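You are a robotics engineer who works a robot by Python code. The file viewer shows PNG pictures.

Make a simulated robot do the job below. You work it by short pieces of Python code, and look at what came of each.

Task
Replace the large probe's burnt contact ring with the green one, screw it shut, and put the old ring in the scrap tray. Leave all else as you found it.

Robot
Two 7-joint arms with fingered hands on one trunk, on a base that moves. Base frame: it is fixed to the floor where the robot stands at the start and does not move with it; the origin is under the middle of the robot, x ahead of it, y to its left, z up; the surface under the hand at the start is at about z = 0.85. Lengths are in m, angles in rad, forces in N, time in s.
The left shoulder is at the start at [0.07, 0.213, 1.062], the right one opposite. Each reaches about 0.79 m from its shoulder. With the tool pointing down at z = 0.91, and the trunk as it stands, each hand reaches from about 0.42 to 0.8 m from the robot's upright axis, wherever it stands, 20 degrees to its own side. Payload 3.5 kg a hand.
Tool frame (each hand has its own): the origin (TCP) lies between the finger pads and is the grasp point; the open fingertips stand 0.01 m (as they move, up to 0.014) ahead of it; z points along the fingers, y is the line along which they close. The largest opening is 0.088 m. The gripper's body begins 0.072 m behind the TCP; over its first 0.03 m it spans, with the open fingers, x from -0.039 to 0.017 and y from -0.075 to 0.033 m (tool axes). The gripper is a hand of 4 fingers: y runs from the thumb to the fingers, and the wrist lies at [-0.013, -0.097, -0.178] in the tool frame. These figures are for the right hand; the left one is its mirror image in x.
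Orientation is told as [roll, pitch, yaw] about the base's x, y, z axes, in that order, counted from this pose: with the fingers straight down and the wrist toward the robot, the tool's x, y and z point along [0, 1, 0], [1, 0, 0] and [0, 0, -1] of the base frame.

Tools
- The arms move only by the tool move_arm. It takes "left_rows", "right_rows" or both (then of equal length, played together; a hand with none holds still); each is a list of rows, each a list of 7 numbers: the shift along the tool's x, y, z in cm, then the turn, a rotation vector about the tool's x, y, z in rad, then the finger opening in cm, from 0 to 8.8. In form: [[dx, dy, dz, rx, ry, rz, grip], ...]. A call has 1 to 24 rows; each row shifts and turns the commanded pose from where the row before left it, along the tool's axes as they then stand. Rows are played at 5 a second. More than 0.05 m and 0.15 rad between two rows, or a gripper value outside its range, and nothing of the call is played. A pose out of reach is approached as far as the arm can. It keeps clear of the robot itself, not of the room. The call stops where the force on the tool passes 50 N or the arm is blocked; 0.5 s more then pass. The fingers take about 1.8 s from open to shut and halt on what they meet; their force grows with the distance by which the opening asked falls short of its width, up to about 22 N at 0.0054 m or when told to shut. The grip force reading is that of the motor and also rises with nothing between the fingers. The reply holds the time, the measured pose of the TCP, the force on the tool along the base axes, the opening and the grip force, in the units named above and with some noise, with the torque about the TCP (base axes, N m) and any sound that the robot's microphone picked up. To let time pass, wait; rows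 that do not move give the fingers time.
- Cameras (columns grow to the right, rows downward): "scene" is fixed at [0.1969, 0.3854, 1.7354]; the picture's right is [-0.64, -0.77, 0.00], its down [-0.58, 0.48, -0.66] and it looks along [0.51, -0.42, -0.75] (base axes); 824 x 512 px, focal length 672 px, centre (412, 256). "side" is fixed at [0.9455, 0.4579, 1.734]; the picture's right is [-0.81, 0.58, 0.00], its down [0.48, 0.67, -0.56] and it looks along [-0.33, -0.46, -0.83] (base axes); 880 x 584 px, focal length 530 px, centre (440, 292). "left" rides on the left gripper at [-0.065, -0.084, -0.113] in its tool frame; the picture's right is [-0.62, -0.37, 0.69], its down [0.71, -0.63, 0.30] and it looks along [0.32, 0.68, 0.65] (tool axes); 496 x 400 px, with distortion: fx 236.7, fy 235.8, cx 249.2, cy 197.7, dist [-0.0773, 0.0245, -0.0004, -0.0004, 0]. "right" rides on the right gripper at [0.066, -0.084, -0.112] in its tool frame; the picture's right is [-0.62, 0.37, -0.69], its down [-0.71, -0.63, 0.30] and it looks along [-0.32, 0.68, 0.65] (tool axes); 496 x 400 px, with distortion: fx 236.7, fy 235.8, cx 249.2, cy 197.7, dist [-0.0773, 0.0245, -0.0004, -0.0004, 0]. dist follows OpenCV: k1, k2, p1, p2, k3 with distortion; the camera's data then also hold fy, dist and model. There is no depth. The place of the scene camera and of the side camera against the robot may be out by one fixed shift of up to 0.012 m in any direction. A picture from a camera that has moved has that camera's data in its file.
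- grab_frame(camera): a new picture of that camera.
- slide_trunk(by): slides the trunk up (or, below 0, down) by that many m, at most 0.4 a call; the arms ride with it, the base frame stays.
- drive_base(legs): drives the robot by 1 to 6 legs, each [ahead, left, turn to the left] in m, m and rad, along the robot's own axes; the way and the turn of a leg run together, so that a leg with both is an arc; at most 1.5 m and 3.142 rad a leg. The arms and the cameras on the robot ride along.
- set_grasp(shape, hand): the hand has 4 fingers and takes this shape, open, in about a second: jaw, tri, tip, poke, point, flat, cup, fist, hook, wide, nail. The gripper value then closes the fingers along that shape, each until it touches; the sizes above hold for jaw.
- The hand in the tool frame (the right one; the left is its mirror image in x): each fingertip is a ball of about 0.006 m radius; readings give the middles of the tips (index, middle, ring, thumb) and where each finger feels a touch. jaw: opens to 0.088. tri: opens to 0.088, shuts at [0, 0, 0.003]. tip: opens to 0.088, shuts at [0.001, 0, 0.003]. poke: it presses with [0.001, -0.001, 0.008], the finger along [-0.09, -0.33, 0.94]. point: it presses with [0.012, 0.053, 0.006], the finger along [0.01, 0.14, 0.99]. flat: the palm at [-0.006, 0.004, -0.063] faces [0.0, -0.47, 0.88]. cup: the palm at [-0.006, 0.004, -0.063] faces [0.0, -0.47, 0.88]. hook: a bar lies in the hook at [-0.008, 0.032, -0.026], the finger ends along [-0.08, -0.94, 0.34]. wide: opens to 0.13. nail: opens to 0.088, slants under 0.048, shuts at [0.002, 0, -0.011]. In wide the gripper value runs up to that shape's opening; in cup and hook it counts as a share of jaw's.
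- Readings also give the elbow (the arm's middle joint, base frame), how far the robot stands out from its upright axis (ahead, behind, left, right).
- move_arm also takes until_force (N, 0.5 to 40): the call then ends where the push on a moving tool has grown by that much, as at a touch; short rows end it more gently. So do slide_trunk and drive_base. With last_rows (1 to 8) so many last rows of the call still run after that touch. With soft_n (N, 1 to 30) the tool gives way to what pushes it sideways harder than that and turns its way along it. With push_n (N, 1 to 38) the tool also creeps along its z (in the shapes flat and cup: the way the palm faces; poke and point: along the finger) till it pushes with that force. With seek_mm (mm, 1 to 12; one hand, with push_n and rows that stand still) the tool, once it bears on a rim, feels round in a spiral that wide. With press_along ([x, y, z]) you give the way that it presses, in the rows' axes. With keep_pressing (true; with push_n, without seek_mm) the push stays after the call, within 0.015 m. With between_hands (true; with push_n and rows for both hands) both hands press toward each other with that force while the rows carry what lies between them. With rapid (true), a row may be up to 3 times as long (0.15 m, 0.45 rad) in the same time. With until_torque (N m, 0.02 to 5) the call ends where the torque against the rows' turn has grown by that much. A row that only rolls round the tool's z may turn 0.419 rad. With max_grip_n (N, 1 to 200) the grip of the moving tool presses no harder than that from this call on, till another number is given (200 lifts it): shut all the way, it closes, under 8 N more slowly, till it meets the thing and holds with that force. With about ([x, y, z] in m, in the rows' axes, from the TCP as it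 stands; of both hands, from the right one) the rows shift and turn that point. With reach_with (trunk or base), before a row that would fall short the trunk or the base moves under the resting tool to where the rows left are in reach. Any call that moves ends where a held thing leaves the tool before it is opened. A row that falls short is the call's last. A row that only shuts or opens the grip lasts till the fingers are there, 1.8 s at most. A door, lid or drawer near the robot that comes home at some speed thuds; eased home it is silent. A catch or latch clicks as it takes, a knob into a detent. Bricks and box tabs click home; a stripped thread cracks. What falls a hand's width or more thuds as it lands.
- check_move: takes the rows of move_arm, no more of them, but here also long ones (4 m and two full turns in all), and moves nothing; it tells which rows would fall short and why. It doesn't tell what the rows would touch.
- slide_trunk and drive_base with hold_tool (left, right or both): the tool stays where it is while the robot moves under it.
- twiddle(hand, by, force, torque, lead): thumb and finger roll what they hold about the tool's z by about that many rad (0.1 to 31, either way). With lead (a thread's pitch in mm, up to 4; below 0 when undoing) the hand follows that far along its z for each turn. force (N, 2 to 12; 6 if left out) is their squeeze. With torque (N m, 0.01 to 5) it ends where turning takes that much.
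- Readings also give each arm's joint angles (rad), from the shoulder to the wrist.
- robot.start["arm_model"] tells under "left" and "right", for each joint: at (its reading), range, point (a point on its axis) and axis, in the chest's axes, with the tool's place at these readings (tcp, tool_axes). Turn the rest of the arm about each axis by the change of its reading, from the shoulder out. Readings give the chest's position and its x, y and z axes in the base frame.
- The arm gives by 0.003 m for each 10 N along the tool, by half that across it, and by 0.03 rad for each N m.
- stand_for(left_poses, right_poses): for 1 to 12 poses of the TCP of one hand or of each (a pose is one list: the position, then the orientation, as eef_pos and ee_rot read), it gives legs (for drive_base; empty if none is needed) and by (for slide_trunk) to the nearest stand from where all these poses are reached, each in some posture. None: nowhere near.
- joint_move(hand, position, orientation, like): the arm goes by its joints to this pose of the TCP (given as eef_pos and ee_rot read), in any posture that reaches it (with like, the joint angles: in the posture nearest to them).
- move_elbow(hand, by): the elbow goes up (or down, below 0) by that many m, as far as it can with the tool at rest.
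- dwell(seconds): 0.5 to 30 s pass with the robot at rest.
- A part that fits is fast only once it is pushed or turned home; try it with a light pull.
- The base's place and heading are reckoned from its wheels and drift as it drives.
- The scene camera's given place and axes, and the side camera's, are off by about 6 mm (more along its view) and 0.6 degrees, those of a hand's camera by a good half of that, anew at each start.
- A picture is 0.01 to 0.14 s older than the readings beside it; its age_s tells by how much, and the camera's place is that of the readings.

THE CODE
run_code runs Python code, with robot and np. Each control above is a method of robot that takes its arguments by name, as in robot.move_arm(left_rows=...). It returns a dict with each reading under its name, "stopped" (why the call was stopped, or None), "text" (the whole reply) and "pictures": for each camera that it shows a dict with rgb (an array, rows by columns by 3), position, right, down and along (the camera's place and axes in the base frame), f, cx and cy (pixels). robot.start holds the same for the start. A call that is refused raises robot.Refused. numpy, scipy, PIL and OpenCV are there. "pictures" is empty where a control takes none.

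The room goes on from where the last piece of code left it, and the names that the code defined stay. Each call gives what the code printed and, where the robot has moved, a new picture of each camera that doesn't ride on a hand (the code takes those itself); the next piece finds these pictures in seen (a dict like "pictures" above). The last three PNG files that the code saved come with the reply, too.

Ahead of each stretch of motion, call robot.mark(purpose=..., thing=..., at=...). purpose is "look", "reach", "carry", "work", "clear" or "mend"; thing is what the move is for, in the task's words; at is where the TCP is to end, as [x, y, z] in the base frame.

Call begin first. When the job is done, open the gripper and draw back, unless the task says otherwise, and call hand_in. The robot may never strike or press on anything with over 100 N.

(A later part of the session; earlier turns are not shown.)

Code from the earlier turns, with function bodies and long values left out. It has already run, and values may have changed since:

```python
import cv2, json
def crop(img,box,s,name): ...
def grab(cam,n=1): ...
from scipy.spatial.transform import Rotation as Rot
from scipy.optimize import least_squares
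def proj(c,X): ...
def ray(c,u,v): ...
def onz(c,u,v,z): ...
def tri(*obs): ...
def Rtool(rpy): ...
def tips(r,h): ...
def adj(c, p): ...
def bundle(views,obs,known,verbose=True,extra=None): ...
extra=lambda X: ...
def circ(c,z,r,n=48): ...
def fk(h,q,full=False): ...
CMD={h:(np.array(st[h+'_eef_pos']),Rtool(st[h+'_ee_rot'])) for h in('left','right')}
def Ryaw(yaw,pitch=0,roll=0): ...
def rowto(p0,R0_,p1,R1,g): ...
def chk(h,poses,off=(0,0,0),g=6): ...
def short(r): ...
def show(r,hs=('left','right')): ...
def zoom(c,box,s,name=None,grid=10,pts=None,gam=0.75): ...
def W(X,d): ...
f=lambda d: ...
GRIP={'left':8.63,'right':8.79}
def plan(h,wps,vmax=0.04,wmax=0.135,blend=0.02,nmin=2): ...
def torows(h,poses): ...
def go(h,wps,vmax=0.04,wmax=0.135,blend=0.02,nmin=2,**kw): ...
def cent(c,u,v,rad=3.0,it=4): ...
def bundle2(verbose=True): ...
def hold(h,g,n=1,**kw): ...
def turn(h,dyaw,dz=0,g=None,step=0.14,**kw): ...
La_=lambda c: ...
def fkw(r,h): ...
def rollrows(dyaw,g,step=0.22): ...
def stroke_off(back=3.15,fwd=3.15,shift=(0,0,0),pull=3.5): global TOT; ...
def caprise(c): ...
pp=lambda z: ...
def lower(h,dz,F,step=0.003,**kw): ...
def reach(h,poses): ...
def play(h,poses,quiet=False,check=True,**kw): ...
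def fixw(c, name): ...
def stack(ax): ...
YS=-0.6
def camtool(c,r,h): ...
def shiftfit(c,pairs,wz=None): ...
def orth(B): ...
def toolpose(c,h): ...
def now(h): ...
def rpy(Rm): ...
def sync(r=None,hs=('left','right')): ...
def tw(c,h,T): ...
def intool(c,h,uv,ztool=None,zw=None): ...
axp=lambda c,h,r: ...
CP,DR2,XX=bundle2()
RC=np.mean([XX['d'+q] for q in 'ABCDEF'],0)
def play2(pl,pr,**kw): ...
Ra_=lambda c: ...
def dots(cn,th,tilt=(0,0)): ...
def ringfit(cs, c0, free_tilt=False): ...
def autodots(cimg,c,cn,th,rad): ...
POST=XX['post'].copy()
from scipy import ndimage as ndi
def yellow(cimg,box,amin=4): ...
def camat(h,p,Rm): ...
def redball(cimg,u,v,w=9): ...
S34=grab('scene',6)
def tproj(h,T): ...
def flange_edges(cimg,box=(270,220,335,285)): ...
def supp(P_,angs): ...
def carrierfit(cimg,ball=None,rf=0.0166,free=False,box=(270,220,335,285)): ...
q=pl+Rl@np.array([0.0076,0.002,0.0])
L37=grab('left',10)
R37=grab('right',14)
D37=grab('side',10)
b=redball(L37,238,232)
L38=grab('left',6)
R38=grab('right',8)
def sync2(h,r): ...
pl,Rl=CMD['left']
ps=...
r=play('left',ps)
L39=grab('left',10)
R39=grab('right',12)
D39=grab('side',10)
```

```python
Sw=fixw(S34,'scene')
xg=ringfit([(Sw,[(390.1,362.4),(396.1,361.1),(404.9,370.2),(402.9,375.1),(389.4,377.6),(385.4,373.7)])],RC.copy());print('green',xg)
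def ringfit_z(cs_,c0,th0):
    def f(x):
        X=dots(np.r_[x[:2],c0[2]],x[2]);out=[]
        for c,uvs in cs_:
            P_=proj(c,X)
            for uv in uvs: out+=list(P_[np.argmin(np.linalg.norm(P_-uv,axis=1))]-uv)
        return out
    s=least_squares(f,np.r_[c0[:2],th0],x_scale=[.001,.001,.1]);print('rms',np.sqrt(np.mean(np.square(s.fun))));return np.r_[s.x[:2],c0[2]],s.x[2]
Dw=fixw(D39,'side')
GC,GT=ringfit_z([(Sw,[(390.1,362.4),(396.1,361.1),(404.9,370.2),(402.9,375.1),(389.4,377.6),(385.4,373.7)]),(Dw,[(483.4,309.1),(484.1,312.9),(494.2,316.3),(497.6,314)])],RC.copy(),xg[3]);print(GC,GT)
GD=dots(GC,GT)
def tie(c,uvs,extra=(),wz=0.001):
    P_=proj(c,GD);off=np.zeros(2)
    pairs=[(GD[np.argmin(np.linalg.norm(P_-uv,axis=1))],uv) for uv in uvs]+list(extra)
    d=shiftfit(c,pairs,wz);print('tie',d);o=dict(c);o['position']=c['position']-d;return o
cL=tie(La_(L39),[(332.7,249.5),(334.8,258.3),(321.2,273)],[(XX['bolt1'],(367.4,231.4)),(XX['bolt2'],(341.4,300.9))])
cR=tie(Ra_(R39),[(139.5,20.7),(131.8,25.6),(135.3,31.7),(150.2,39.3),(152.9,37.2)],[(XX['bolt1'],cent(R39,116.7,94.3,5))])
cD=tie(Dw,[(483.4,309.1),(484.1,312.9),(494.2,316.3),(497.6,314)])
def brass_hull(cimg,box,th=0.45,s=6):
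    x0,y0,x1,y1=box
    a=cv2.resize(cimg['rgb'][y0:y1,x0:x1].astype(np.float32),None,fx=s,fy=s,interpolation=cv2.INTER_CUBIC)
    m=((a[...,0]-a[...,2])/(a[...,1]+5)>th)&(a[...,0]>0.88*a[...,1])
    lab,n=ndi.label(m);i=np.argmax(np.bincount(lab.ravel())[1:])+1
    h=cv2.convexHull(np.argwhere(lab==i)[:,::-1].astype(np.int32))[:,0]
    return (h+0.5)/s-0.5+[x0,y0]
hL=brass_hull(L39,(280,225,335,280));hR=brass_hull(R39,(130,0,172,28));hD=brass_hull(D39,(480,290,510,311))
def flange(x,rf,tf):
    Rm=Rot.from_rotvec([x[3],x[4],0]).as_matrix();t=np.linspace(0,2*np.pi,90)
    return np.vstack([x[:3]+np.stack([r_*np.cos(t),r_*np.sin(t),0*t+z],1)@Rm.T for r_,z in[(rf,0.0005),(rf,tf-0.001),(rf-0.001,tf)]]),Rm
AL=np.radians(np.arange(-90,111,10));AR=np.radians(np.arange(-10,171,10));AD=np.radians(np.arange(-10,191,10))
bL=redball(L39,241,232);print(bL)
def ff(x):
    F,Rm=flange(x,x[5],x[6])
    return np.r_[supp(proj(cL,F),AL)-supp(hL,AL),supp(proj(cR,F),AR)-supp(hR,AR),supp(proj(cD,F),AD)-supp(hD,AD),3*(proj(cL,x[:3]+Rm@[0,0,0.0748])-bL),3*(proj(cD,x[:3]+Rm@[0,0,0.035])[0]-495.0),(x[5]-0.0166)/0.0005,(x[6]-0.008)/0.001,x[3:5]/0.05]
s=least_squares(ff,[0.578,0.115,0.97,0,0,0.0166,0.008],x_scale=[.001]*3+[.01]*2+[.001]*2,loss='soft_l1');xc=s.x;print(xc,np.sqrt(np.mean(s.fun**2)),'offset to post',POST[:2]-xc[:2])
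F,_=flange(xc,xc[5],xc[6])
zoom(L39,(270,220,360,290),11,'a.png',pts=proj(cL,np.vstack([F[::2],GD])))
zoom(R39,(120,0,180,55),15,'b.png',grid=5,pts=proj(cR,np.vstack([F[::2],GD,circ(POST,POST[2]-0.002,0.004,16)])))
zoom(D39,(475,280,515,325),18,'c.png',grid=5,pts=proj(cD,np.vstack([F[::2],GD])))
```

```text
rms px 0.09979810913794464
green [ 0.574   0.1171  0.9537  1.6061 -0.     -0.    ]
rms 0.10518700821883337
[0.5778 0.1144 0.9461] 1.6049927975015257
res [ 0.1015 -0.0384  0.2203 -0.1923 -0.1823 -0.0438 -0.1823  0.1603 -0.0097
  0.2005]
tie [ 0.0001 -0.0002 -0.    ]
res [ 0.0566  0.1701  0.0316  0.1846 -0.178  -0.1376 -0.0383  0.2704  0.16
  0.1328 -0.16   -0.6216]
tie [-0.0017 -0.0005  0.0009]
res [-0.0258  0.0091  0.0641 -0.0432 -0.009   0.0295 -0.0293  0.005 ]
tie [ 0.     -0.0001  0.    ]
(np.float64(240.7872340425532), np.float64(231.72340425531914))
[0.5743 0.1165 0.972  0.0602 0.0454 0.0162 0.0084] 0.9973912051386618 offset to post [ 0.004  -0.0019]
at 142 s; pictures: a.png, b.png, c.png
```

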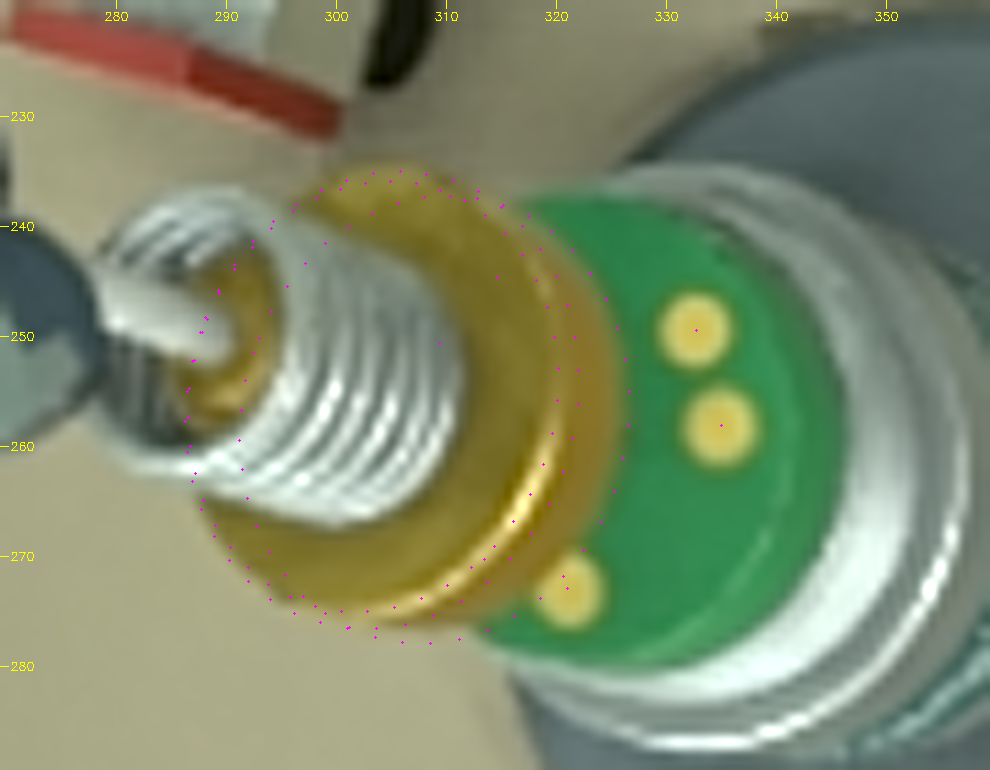

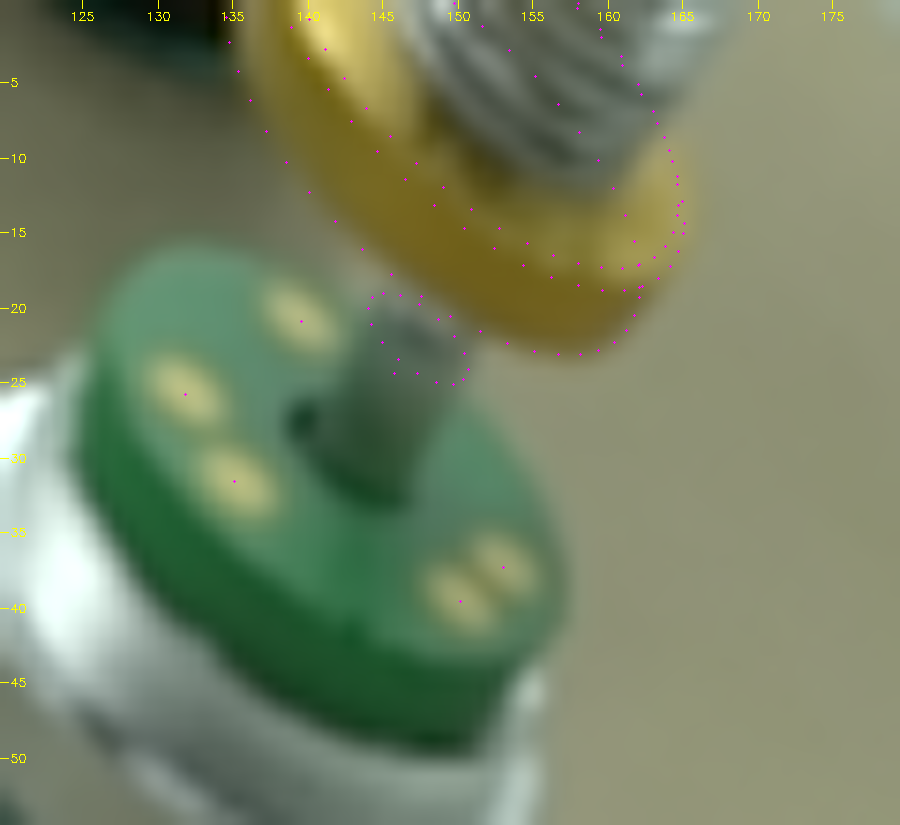

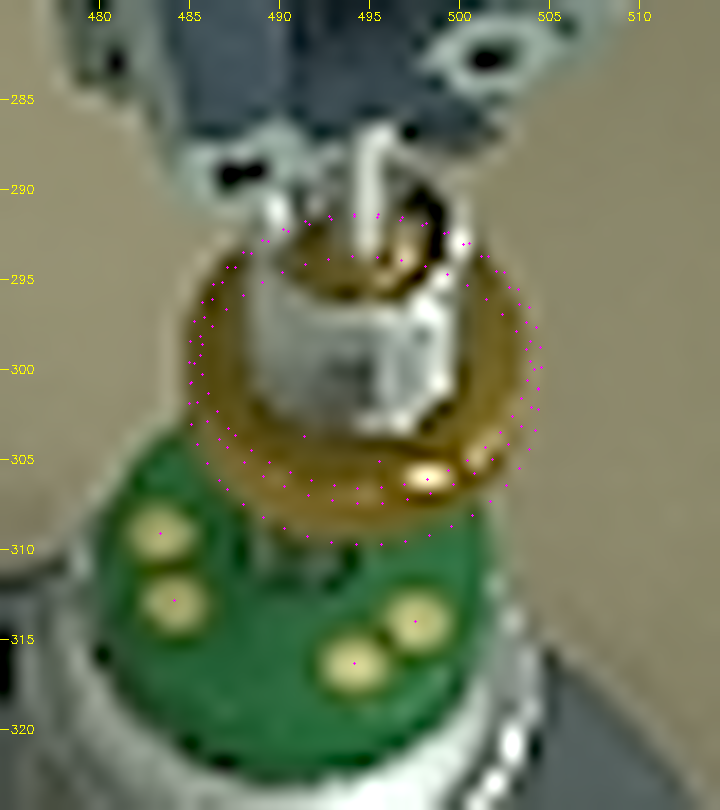

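```python
def sil(c,F,angs):
    P_=proj(c,F);return np.array([P_[np.argmax(P_@[np.cos(a),np.sin(a)])] for a in angs])
def edges(cimg,c,F,angs,w=2.5):
    a=cimg['rgb'];out=[];keep=[]
    for p,an in zip(sil(c,F,angs),angs):
        n=np.array([np.cos(an),np.sin(an)]);t=np.linspace(-w,w,41);Q=p+t[:,None]*n
        if Q[:,1].min()<0.5: continue
        pr=np.stack([ndi.map_coordinates(a[...,k],[Q[:,1],Q[:,0]],order=1) for k in range(3)],1)
        ins,outs=pr[:5].mean(0),pr[-5:].mean(0);dv=outs-ins
        if np.linalg.norm(dv)<10: continue
        sgl=(pr-ins)@dv/(dv@dv);j=np.nonzero(sgl>0.5)[0]
        if len(j)==0 or j[0]==0: continue
        j=j[0];tt=t[j-1]+(0.5-sgl[j-1])/(sgl[j]-sgl[j-1])*(t[1]-t[0])
        out.append((p+tt*n)@n);keep.append(an)
    return np.array(keep),np.array(out)
def fitflange(x0,Lc,cL,Rc_,cR,Dc,cD,bL,AL,AR,AD,stemu=None):
    x=np.array(x0,float)
    for it in range(4):
        F,_=flange(x,x[5],x[6])
        E=[(c_,)+edges(ci,c_,F,A) for ci,c_,A in((Lc,cL,AL),(Rc_,cR,AR),(Dc,cD,AD))]
        def ff(x):
            F,Rm=flange(x,x[5],x[6])
            o=[supp(proj(c_,F),A)-v for c_,A,v in E if len(A)]
            return np.r_[np.concatenate(o)/0.3,(proj(cL,x[:3]+Rm@[0,0,0.0748])-bL)/0.3,(x[5]-0.0162)/0.001,(x[6]-0.008)/0.001,x[3:5]/0.05,[] if stemu is None else (proj(cD,x[:3]+Rm@[0,0,0.035])[0]-stemu)/0.3]
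        s=least_squares(ff,x,x_scale=[.001]*3+[.01]*2+[.001]*2,loss='soft_l1');x=s.x
    print(x,'rms',np.sqrt(np.mean(s.fun**2))*0.3,[len(e[1]) for e in E],'offset to post',POST[:2]-x[:2]);return x
AL=np.radians(np.r_[np.arange(-90,21,8),np.arange(72,140,8)]);AR=np.radians(np.arange(-10,171,8));AD=np.radians(np.arange(-10,191,10))
xc=fitflange(xc,L39,cL,R39,cR,D39,cD,bL,AL,AR,AD,495.0)
F,Rk=flange(xc,xc[5],xc[6])
p,Rm=toolpose(L39,'left');print('tilt dir in tool',Rm.T@Rk[:,2],'pivot',Rm.T@(xc[:3]+Rk@[0,0,0.052]-p))
zoom(L39,(270,220,360,290),11,'a.png',pts=proj(cL,np.vstack([F[::2],GD])))
zoom(R39,(120,0,180,55),15,'b.png',grid=5,pts=proj(cR,np.vstack([F[::2],GD,circ(POST,POST[2]-0.002,0.004,16)])))
zoom(D39,(475,280,515,325),18,'c.png',grid=5,pts=proj(cD,np.vstack([F[::2],GD])))
```

```text
[0.5747 0.116  0.972  0.0546 0.04   0.0159 0.0085] rms 0.5353604092901377 [23, 23, 21] offset to post [ 0.0036 -0.0015]
tilt dir in tool [-0.0193  0.0599 -0.998 ] pivot [-0.0019 -0.0024  0.0025]
at 142 s; pictures: a.png, b.png, c.png
```

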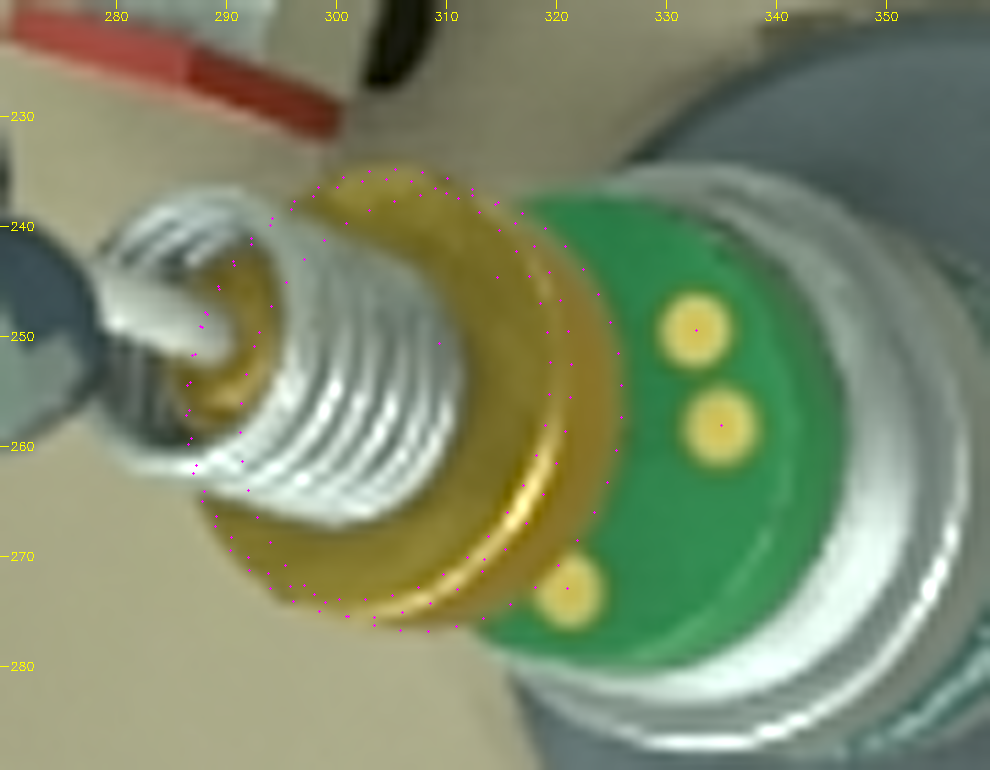

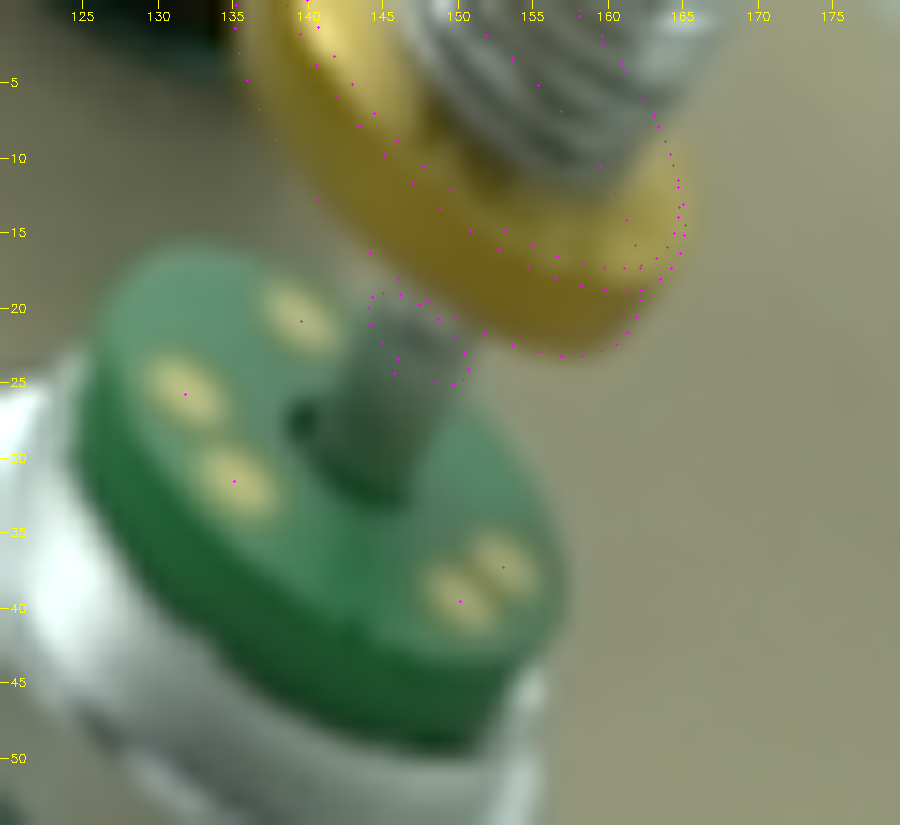

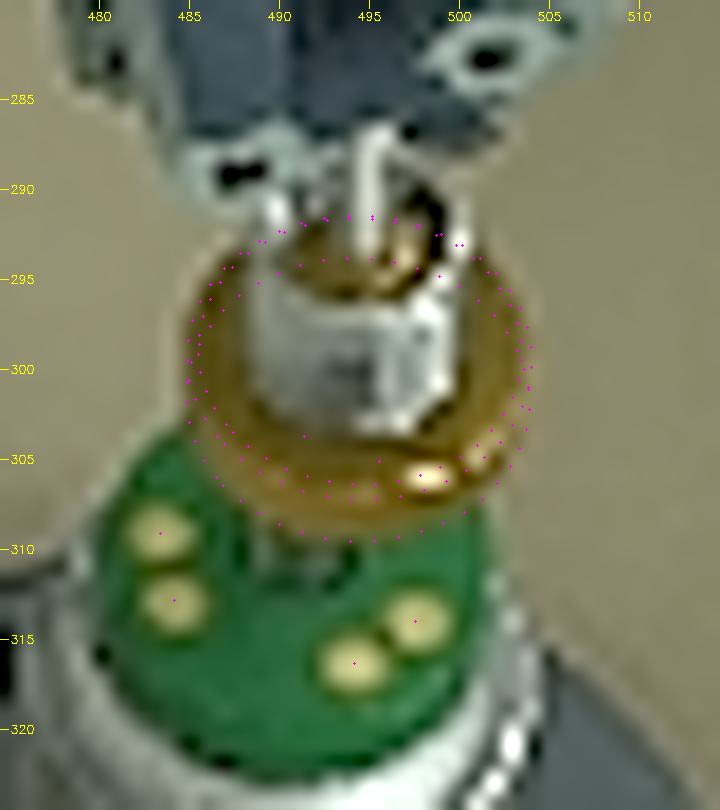

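```python
pl,Rl=CMD['left'];pa,Ra0=toolpose(L39,'left')
arm=pa-xc[:3]
dR=Rot.from_rotvec([-0.85*xc[3],-0.85*xc[4],0]).as_matrix()
mv=np.array([0.0033,-0.0015,-0.007])+dR@arm-arm;print(mv)
r=play('left',plan('left',[(pl+mv,dR@Rl,0.0)],vmax=0.004,nmin=4));r40=r
def measure_carrier(x0):
    Lc=grab('left',10);Rc_=grab('right',12);Dc=grab('side',10)
    c=La_(Lc);P_=proj(c,GD)
    b1=cent(Lc,*proj(c,XX['bolt1']),6,8);b2=cent(Lc,*proj(c,XX['bolt2']),6.5,8)
    cl=tie(c,[],[(XX['bolt1'],b1),(XX['bolt2'],b2)],wz=0.0007)
    y=yellow(Lc,(300,225,350,285),amin=20);P_=proj(cl,GD)
    uv=[tuple(q[:2]) for q in y if q[2]<70 and np.linalg.norm(P_-q[:2],axis=1).min()<2];print(uv)
    cl=tie(c,uv,[(XX['bolt1'],b1),(XX['bolt2'],b2)],wz=0.0007)
    return Lc,cl,Rc_,Dc
L40,cL,R40,D40=measure_carrier(xc)
cR=tie(Ra_(R40),[cent(R40,*q,3.5,8) for q in [(131.8,25.6),(135.3,31.7)]]+[(150.2,39.3),(152.9,37.2)],[(XX['bolt1'],cent(R40,116.7,94.3,5))])
bL=redball(L40,241,232);print(bL)
x0=np.r_[0.578,0.1145,0.965,0.008,0.006,xc[5:]]
xc2=fitflange(x0,L40,cL,R40,cR,D40,cD,bL,AL,AR,AD)
F,Rk=flange(xc2,xc2[5],xc2[6])
zoom(L40,(270,220,360,290),11,'a.png',pts=proj(cL,np.vstack([F[::2],GD])))
zoom(R40,(120,0,180,55),15,'b.png',grid=5,pts=proj(cR,np.vstack([F[::2],GD])))
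zoom(D40,(475,280,515,325),18,'c.png',grid=5,pts=proj(cD,np.vstack([F[::2],GD])))
```

```text
[ 0.0014  0.001  -0.0068]
t 143.1 stopped: None
  left {'eef_pos': [0.5823, 0.1156, 1.0179], 'ee_rot': [-0.018, -0.056, -0.601], 'force': [-0.2, -0.3, -0.6], 'ft_torque': [-0.03, -0.02, 0.02], 'grip_width': 0.0001, 'finger_force': 4.9, 'shape': 'tip', 'fingertips': [[-0.0006, 0.0038, 0.0038], [0.0066, -0.0031, -0.0467], [0.0207, -0.0037, -0.0539], [0.0017, -0.0076, 0.0022]], 'touch': [[-0.0008, -0.0002, 0.0032], None, None, [-0.0003, -0.0039, 0.0026]], 'joint angles': [2.66, 1.038, 1.108, 2.295, 1.009, -0.276, -0.745]}
   left joints allow a turn about the tool's z of [3.142, -2.793]
   robot x, y, heading [0.171, -0.0485, -0.002]
   chest position [0.1793, -0.0502, 1.0555]
  cmd [0.5824 0.1155 1.0182] err [-0.0001  0.0001 -0.0003]
res [ 0.0907 -0.2076 -0.1345  0.1806]
tie [ 0.001   0.0001 -0.0002]
[(np.float64(331.9166666666667), np.float64(251.97222222222223)), (np.float64(334.0), np.float64(260.84615384615387))]
res [ 0.112  -0.2712  0.0926 -0.1959 -0.0478  0.1015 -0.2775  0.4789]
tie [ 0.0011  0.0005 -0.0003]
res [-0.0407  0.1391  0.0009  0.1794 -0.0631  0.253   0.1366  0.1153 -0.18
 -0.7008]
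tie [-0.0017 -0.0006  0.0009]
(np.float64(239.72), np.float64(231.52))
[0.5776 0.1168 0.9635 0.025  0.0288 0.016  0.0093] rms 0.6365777927356479 [23, 23, 21] offset to post [ 0.0006 -0.0022]
at 143 s; pictures: scene, side, a.png, b.png, c.png
```

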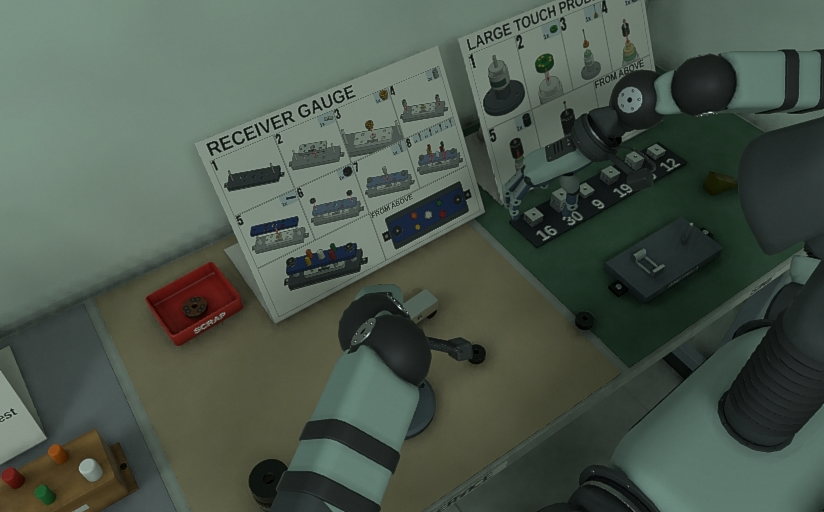

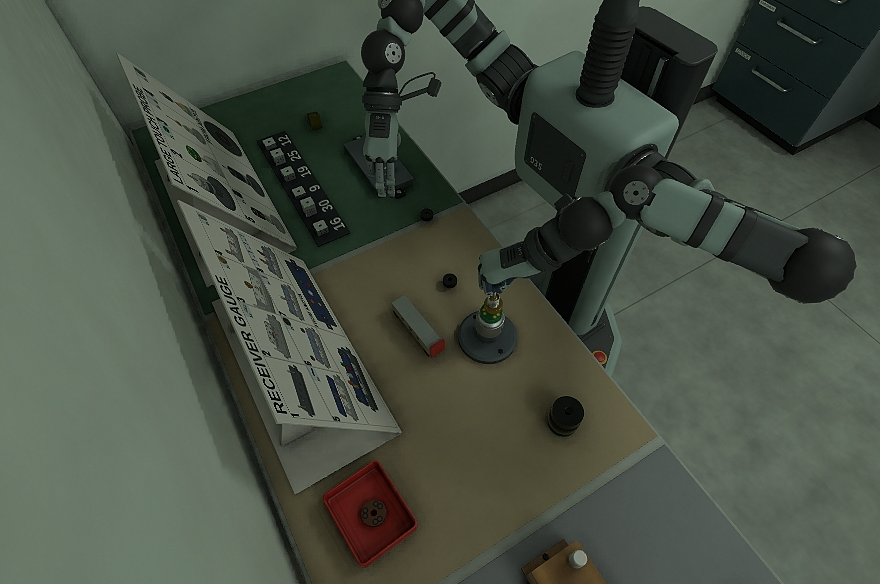

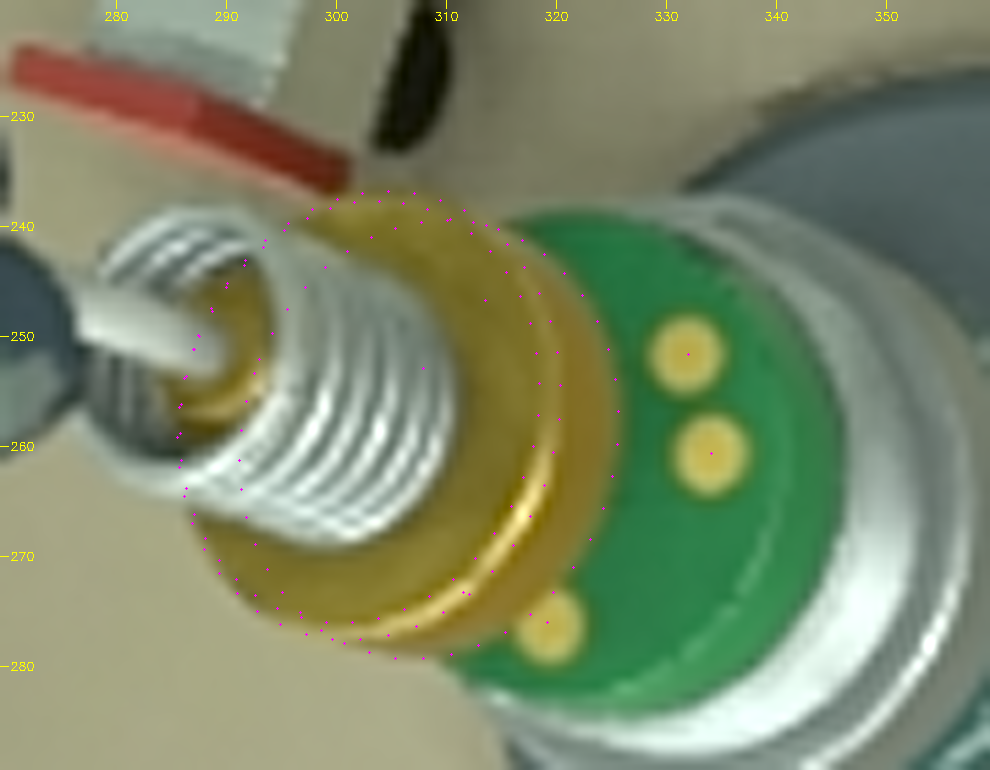

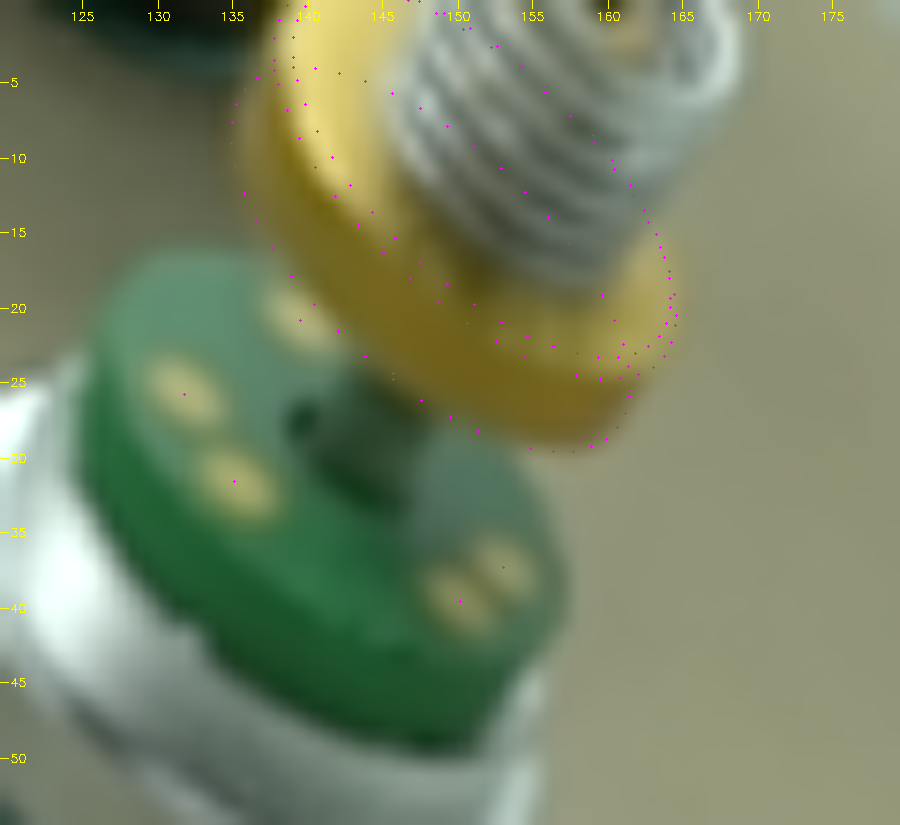

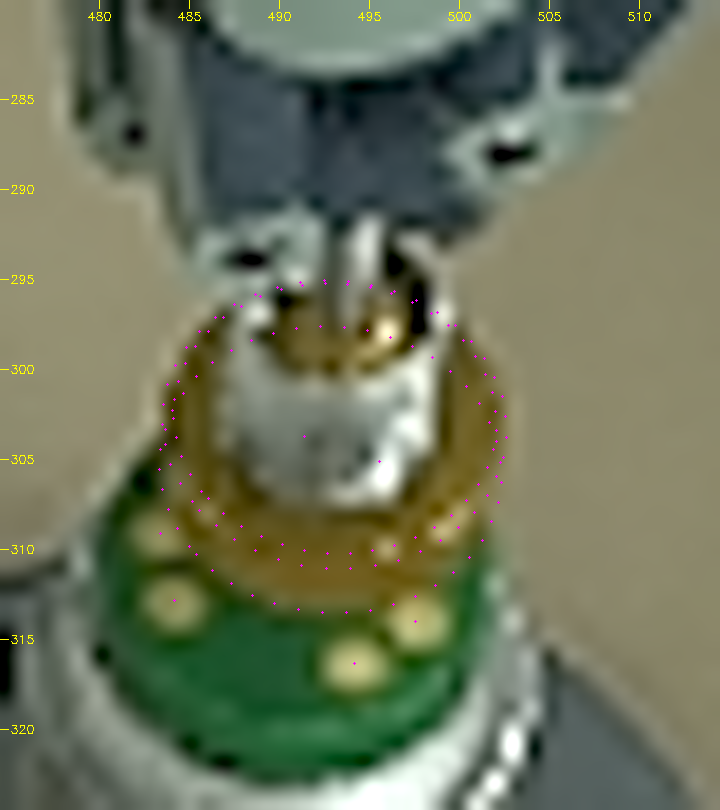

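```python
pl,Rl=CMD['left'];q=pl+[0.0003,-0.002,0]
ps=[(q,Rl,0.0),(q+[0,0,-0.0005],Rl,0.0)]+[(q+[0,0,-z],Rl,0.0) for z in np.arange(0.002,0.0225,0.0015)]
r=play('left',ps,until_force=1.5);r41=r
L41=grab('left',6);R41=grab('right',8);D41=grab('side',8)
zoom(L41,(220,200,360,300),8,'a.png')
zoom(R41,(110,0,190,65),13,'b.png',grid=5)
zoom(D41,(470,280,520,340),15,'c.png',grid=5)
```

```text
t 146.8 stopped: stopped in row 16 (left hand): the force on the tool changed by as much as was asked; the commanded pose now lies on the row's line, as far along as the tool got
  left {'eef_pos': [0.5827, 0.113, 1.001], 'ee_rot': [-0.019, -0.054, -0.602], 'force': [-0.6, 0.7, 0.1], 'ft_torque': [0.0, 0.01, 0.05], 'grip_width': 0.0001, 'finger_force': 5.2, 'shape': 'tip', 'fingertips': [[-0.0006, 0.0038, 0.0038], [0.0066, -0.0031, -0.0467], [0.0207, -0.0037, -0.0539], [0.0007, -0.0085, 0.002]], 'touch': [[-0.0003, -0.0001, 0.0038], None, None, [0.0001, -0.0031, 0.0035]], 'joint angles': [2.628, 1.042, 1.087, 2.33, 0.983, -0.22, -0.738]}
   left joints allow a turn about the tool's z of [2.967, -2.967]
   robot x, y, heading [0.171, -0.0485, -0.002]
   chest position [0.1793, -0.0503, 1.0555]
   stopped in row 16 (left hand) the force on the tool changed by as much as was asked; the commanded pose now lies on the row's line, as far along as the tool got
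  cmd [0.5822 0.1119 1.0007] err [0.0005 0.0011 0.0003]
at 147 s; pictures: scene, side, a.png, b.png, c.png
```

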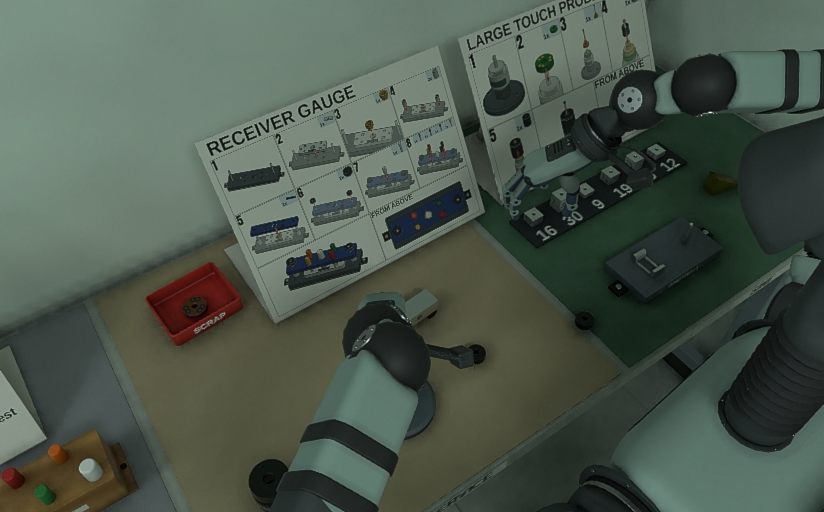

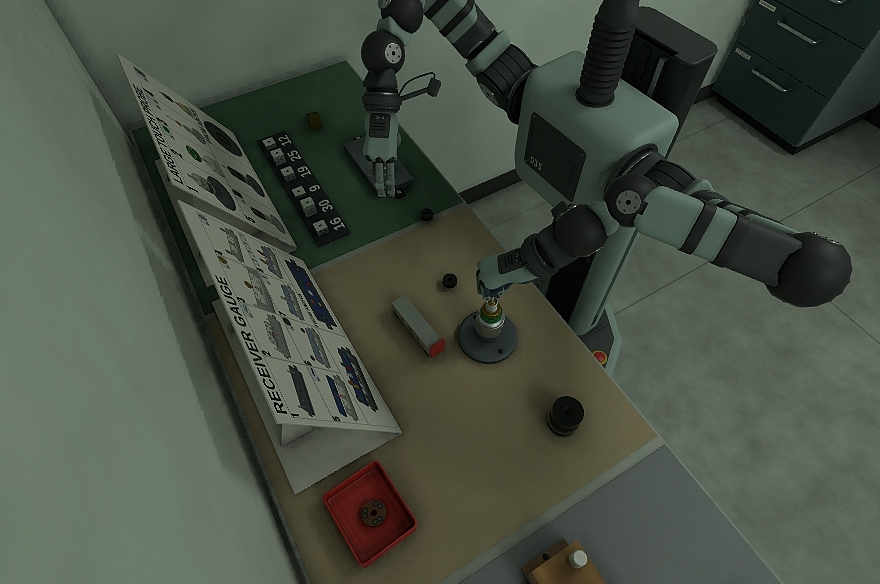

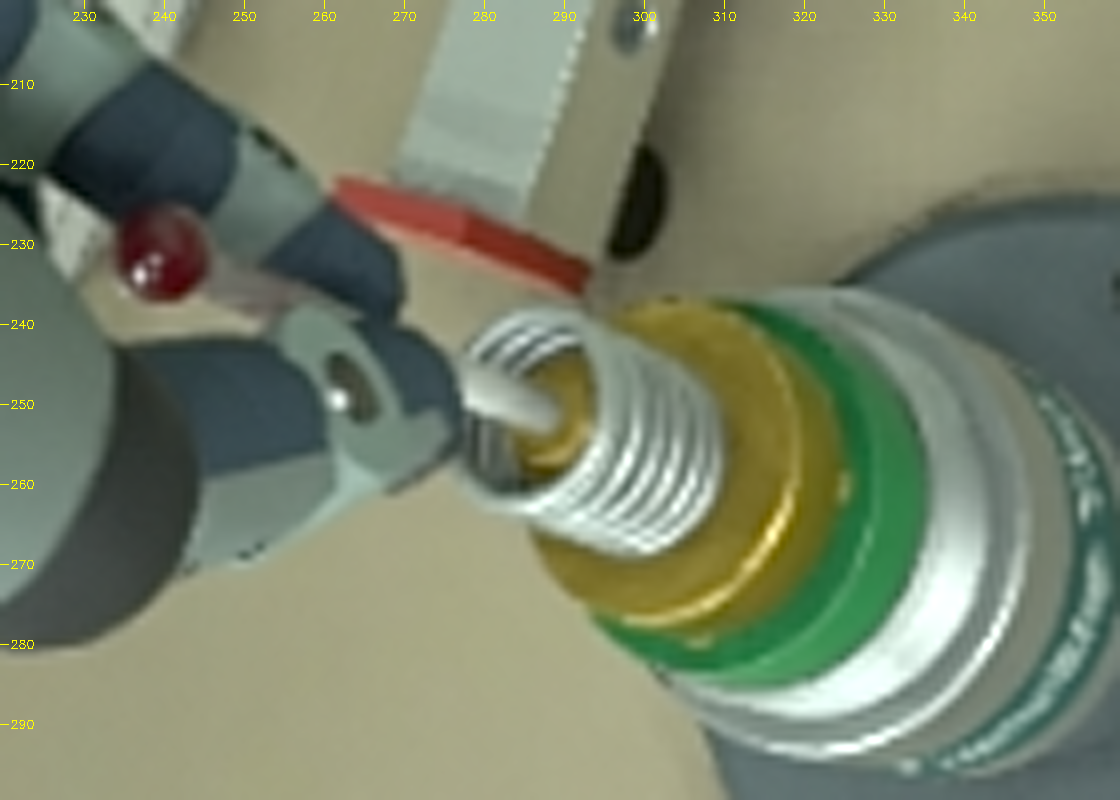

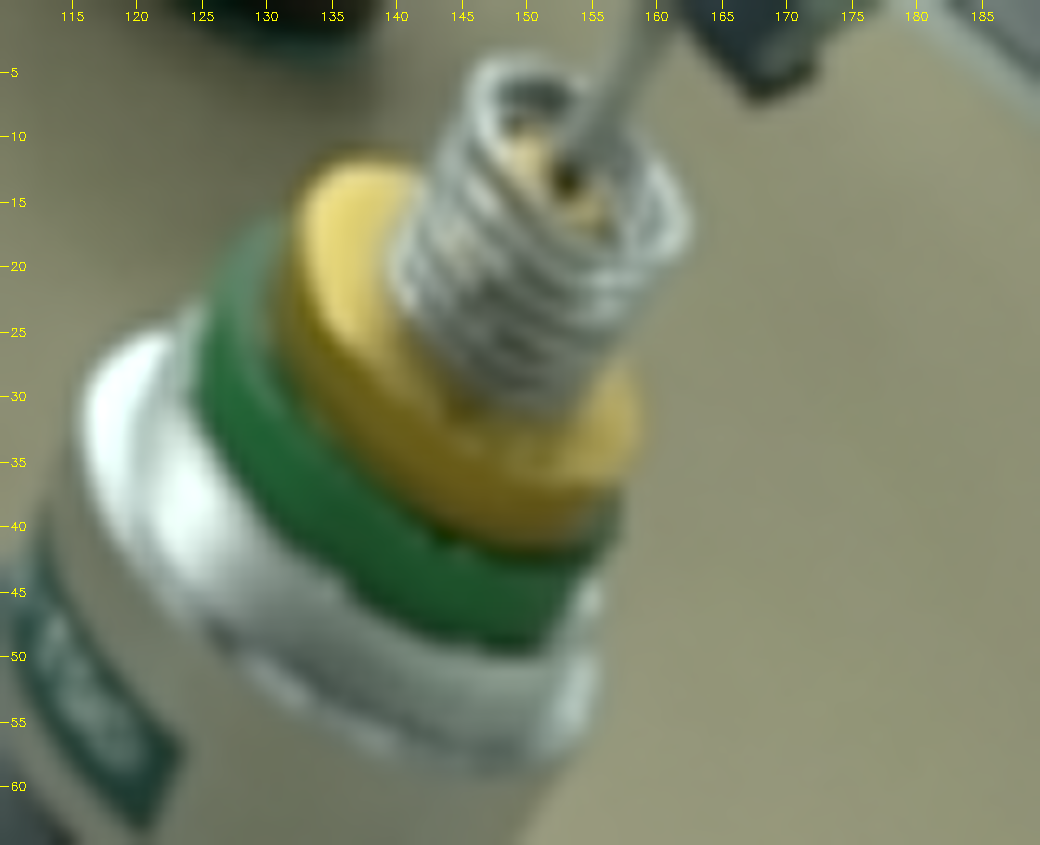

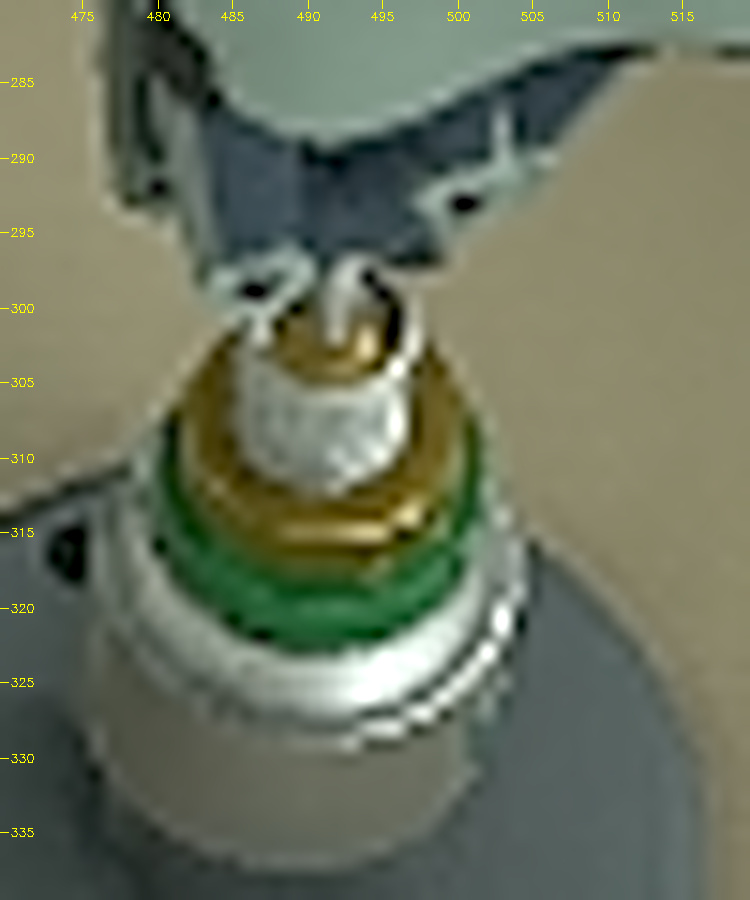

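```python
robot.mark(purpose='clear',thing='stylus carrier with its spring',at=[0.58,0.114,1.05])
r=hold('left',2.2,1,quiet=True)
L42=grab('left',4)
CB=np.array([0.5780,0.3178]);YC=0.0
robot.mark(purpose='reach',thing="large probe's cap",at=[CB[0],CB[1],0.894])
pl,Rl=CMD['left']
ps=plan('left',[(np.r_[pl[:2]+[-0.002,0.001],1.05],Ryaw(YS),3.0),(np.r_[0.58,0.20,1.05],Ryaw(-0.35),5.5),(np.r_[CB,0.975],Ryaw(YC),8.0),(np.r_[CB,0.94],Ryaw(YC),8.5)],vmax=0.03,blend=0.025)
r=play('left',ps,max_grip_n=200)
r=robot.set_grasp(shape='tri',hand='left');GRIP['left']=8.6;r43=r
L43=grab('left',6);S43=grab('scene',10);D43=grab('side',10);R43=grab('right',8)
zoom(L43,(200,170,400,330),5,'a.png',pts=axp(L43,'left',r))
zoom(S43,(370,330,420,410),13,'b.png')
zoom(D43,(465,275,515,345),14,'c.png')
print(now('left')[0],r['left_eef_pos'])
```

```text
Traceback (most recent call last):
  File "code69", line 9, in <module>
    r=play('left',ps,max_grip_n=200)
  File "code32", line 10, in play
    if 'every row is in reach' not in t: raise RuntimeError(t)
                                         ^^^^^^^^^^^^^^^^^^^^^
RuntimeError: left hand would fall short: row 10 (row 10: joint 1, 5 at its end (1 is at the shoulder); short by 0.01 m and 0.017 rad; another posture of the arm reaches the last pose; with reach_with the robot looks for a place from which the rows are in reach)
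at 148 s; pictures: scene, side
```

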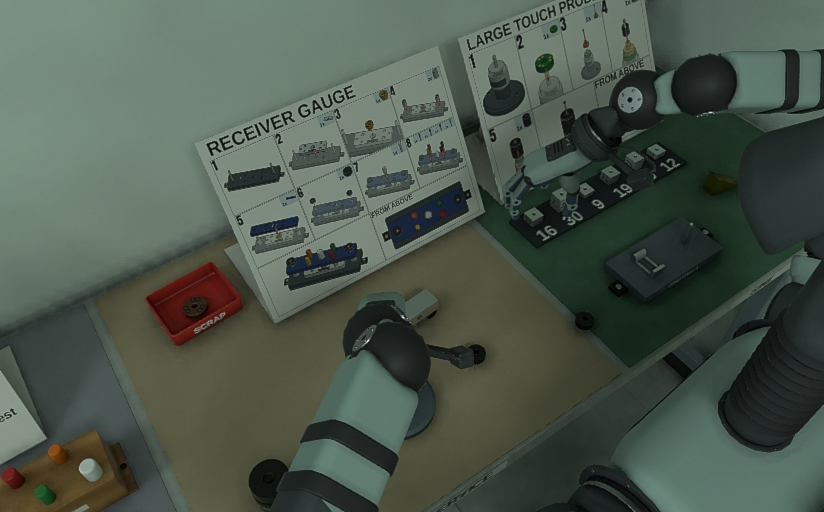

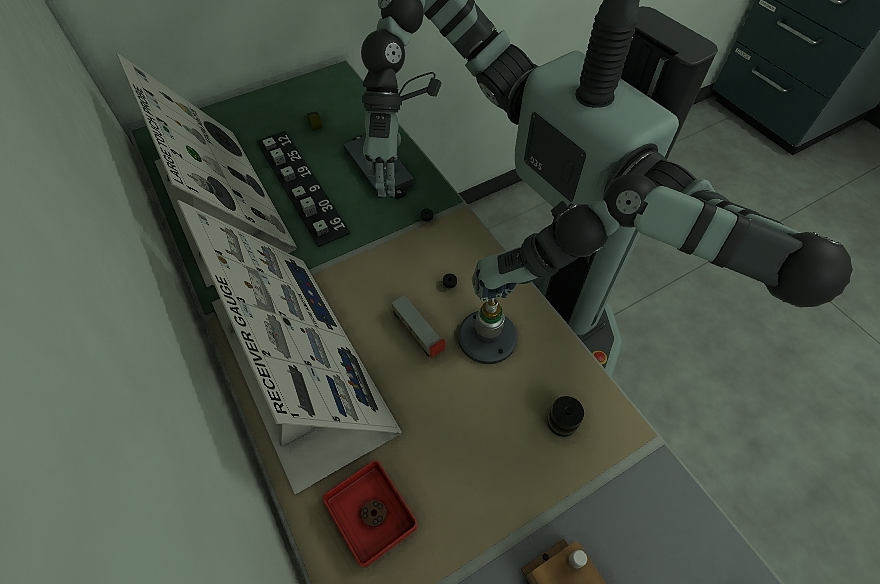

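```python
YC=-0.6
pl,Rl=CMD['left']
ps=plan('left',[(np.r_[pl[:2]+[-0.002,0.001],1.05],Ryaw(YS),3.0),(np.r_[0.58,0.19,1.05],Ryaw(YC),5.5),(np.r_[CB,0.975],Ryaw(YC),8.0),(np.r_[CB,0.94],Ryaw(YC),8.5)],vmax=0.03,blend=0.025)
r=play('left',ps,max_grip_n=200)
r=robot.set_grasp(shape='tri',hand='left');GRIP['left']=8.6;r43=r
L43=grab('left',6);S43=grab('scene',10);D43=grab('side',10);R43=grab('right',8)
zoom(L43,(200,170,400,330),5,'a.png',pts=axp(L43,'left',r))
zoom(S43,(370,330,420,410),13,'b.png')
zoom(D43,(465,275,515,345),14,'c.png')
print(now('left')[0],r['left_eef_pos'])
```

```text
t 151.3 stopped: None
  left {'eef_pos': [0.5761, 0.3187, 0.9395], 'ee_rot': [0.001, -0.003, -0.601], 'force': [1.1, -0.2, 0.2], 'ft_torque': [-0.03, 0.01, -0.02], 'grip_width': 0.0784, 'finger_force': 0.2, 'shape': 'tip', 'fingertips': [[-0.0004, 0.0456, 0.0033], [0.0064, -0.0027, -0.0392], [0.0212, -0.0061, -0.047], [0.0002, -0.0454, 0.0023]], 'joint angles': [2.772, 1.587, 0.89, 2.016, 1.389, -0.288, -1.618]}
   left joints allow a turn about the tool's z of [1.047, -0.524]
   robot x, y, heading [0.171, -0.0485, -0.002]
   chest position [0.179, -0.0496, 1.0561]
  cmd [0.578  0.3178 0.94  ] err [-0.0019  0.0009 -0.0005]
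[0.5749 0.3178 0.9395] [0.5761, 0.3189, 0.939]
at 152 s; pictures: scene, side, a.png, b.png, c.png
```

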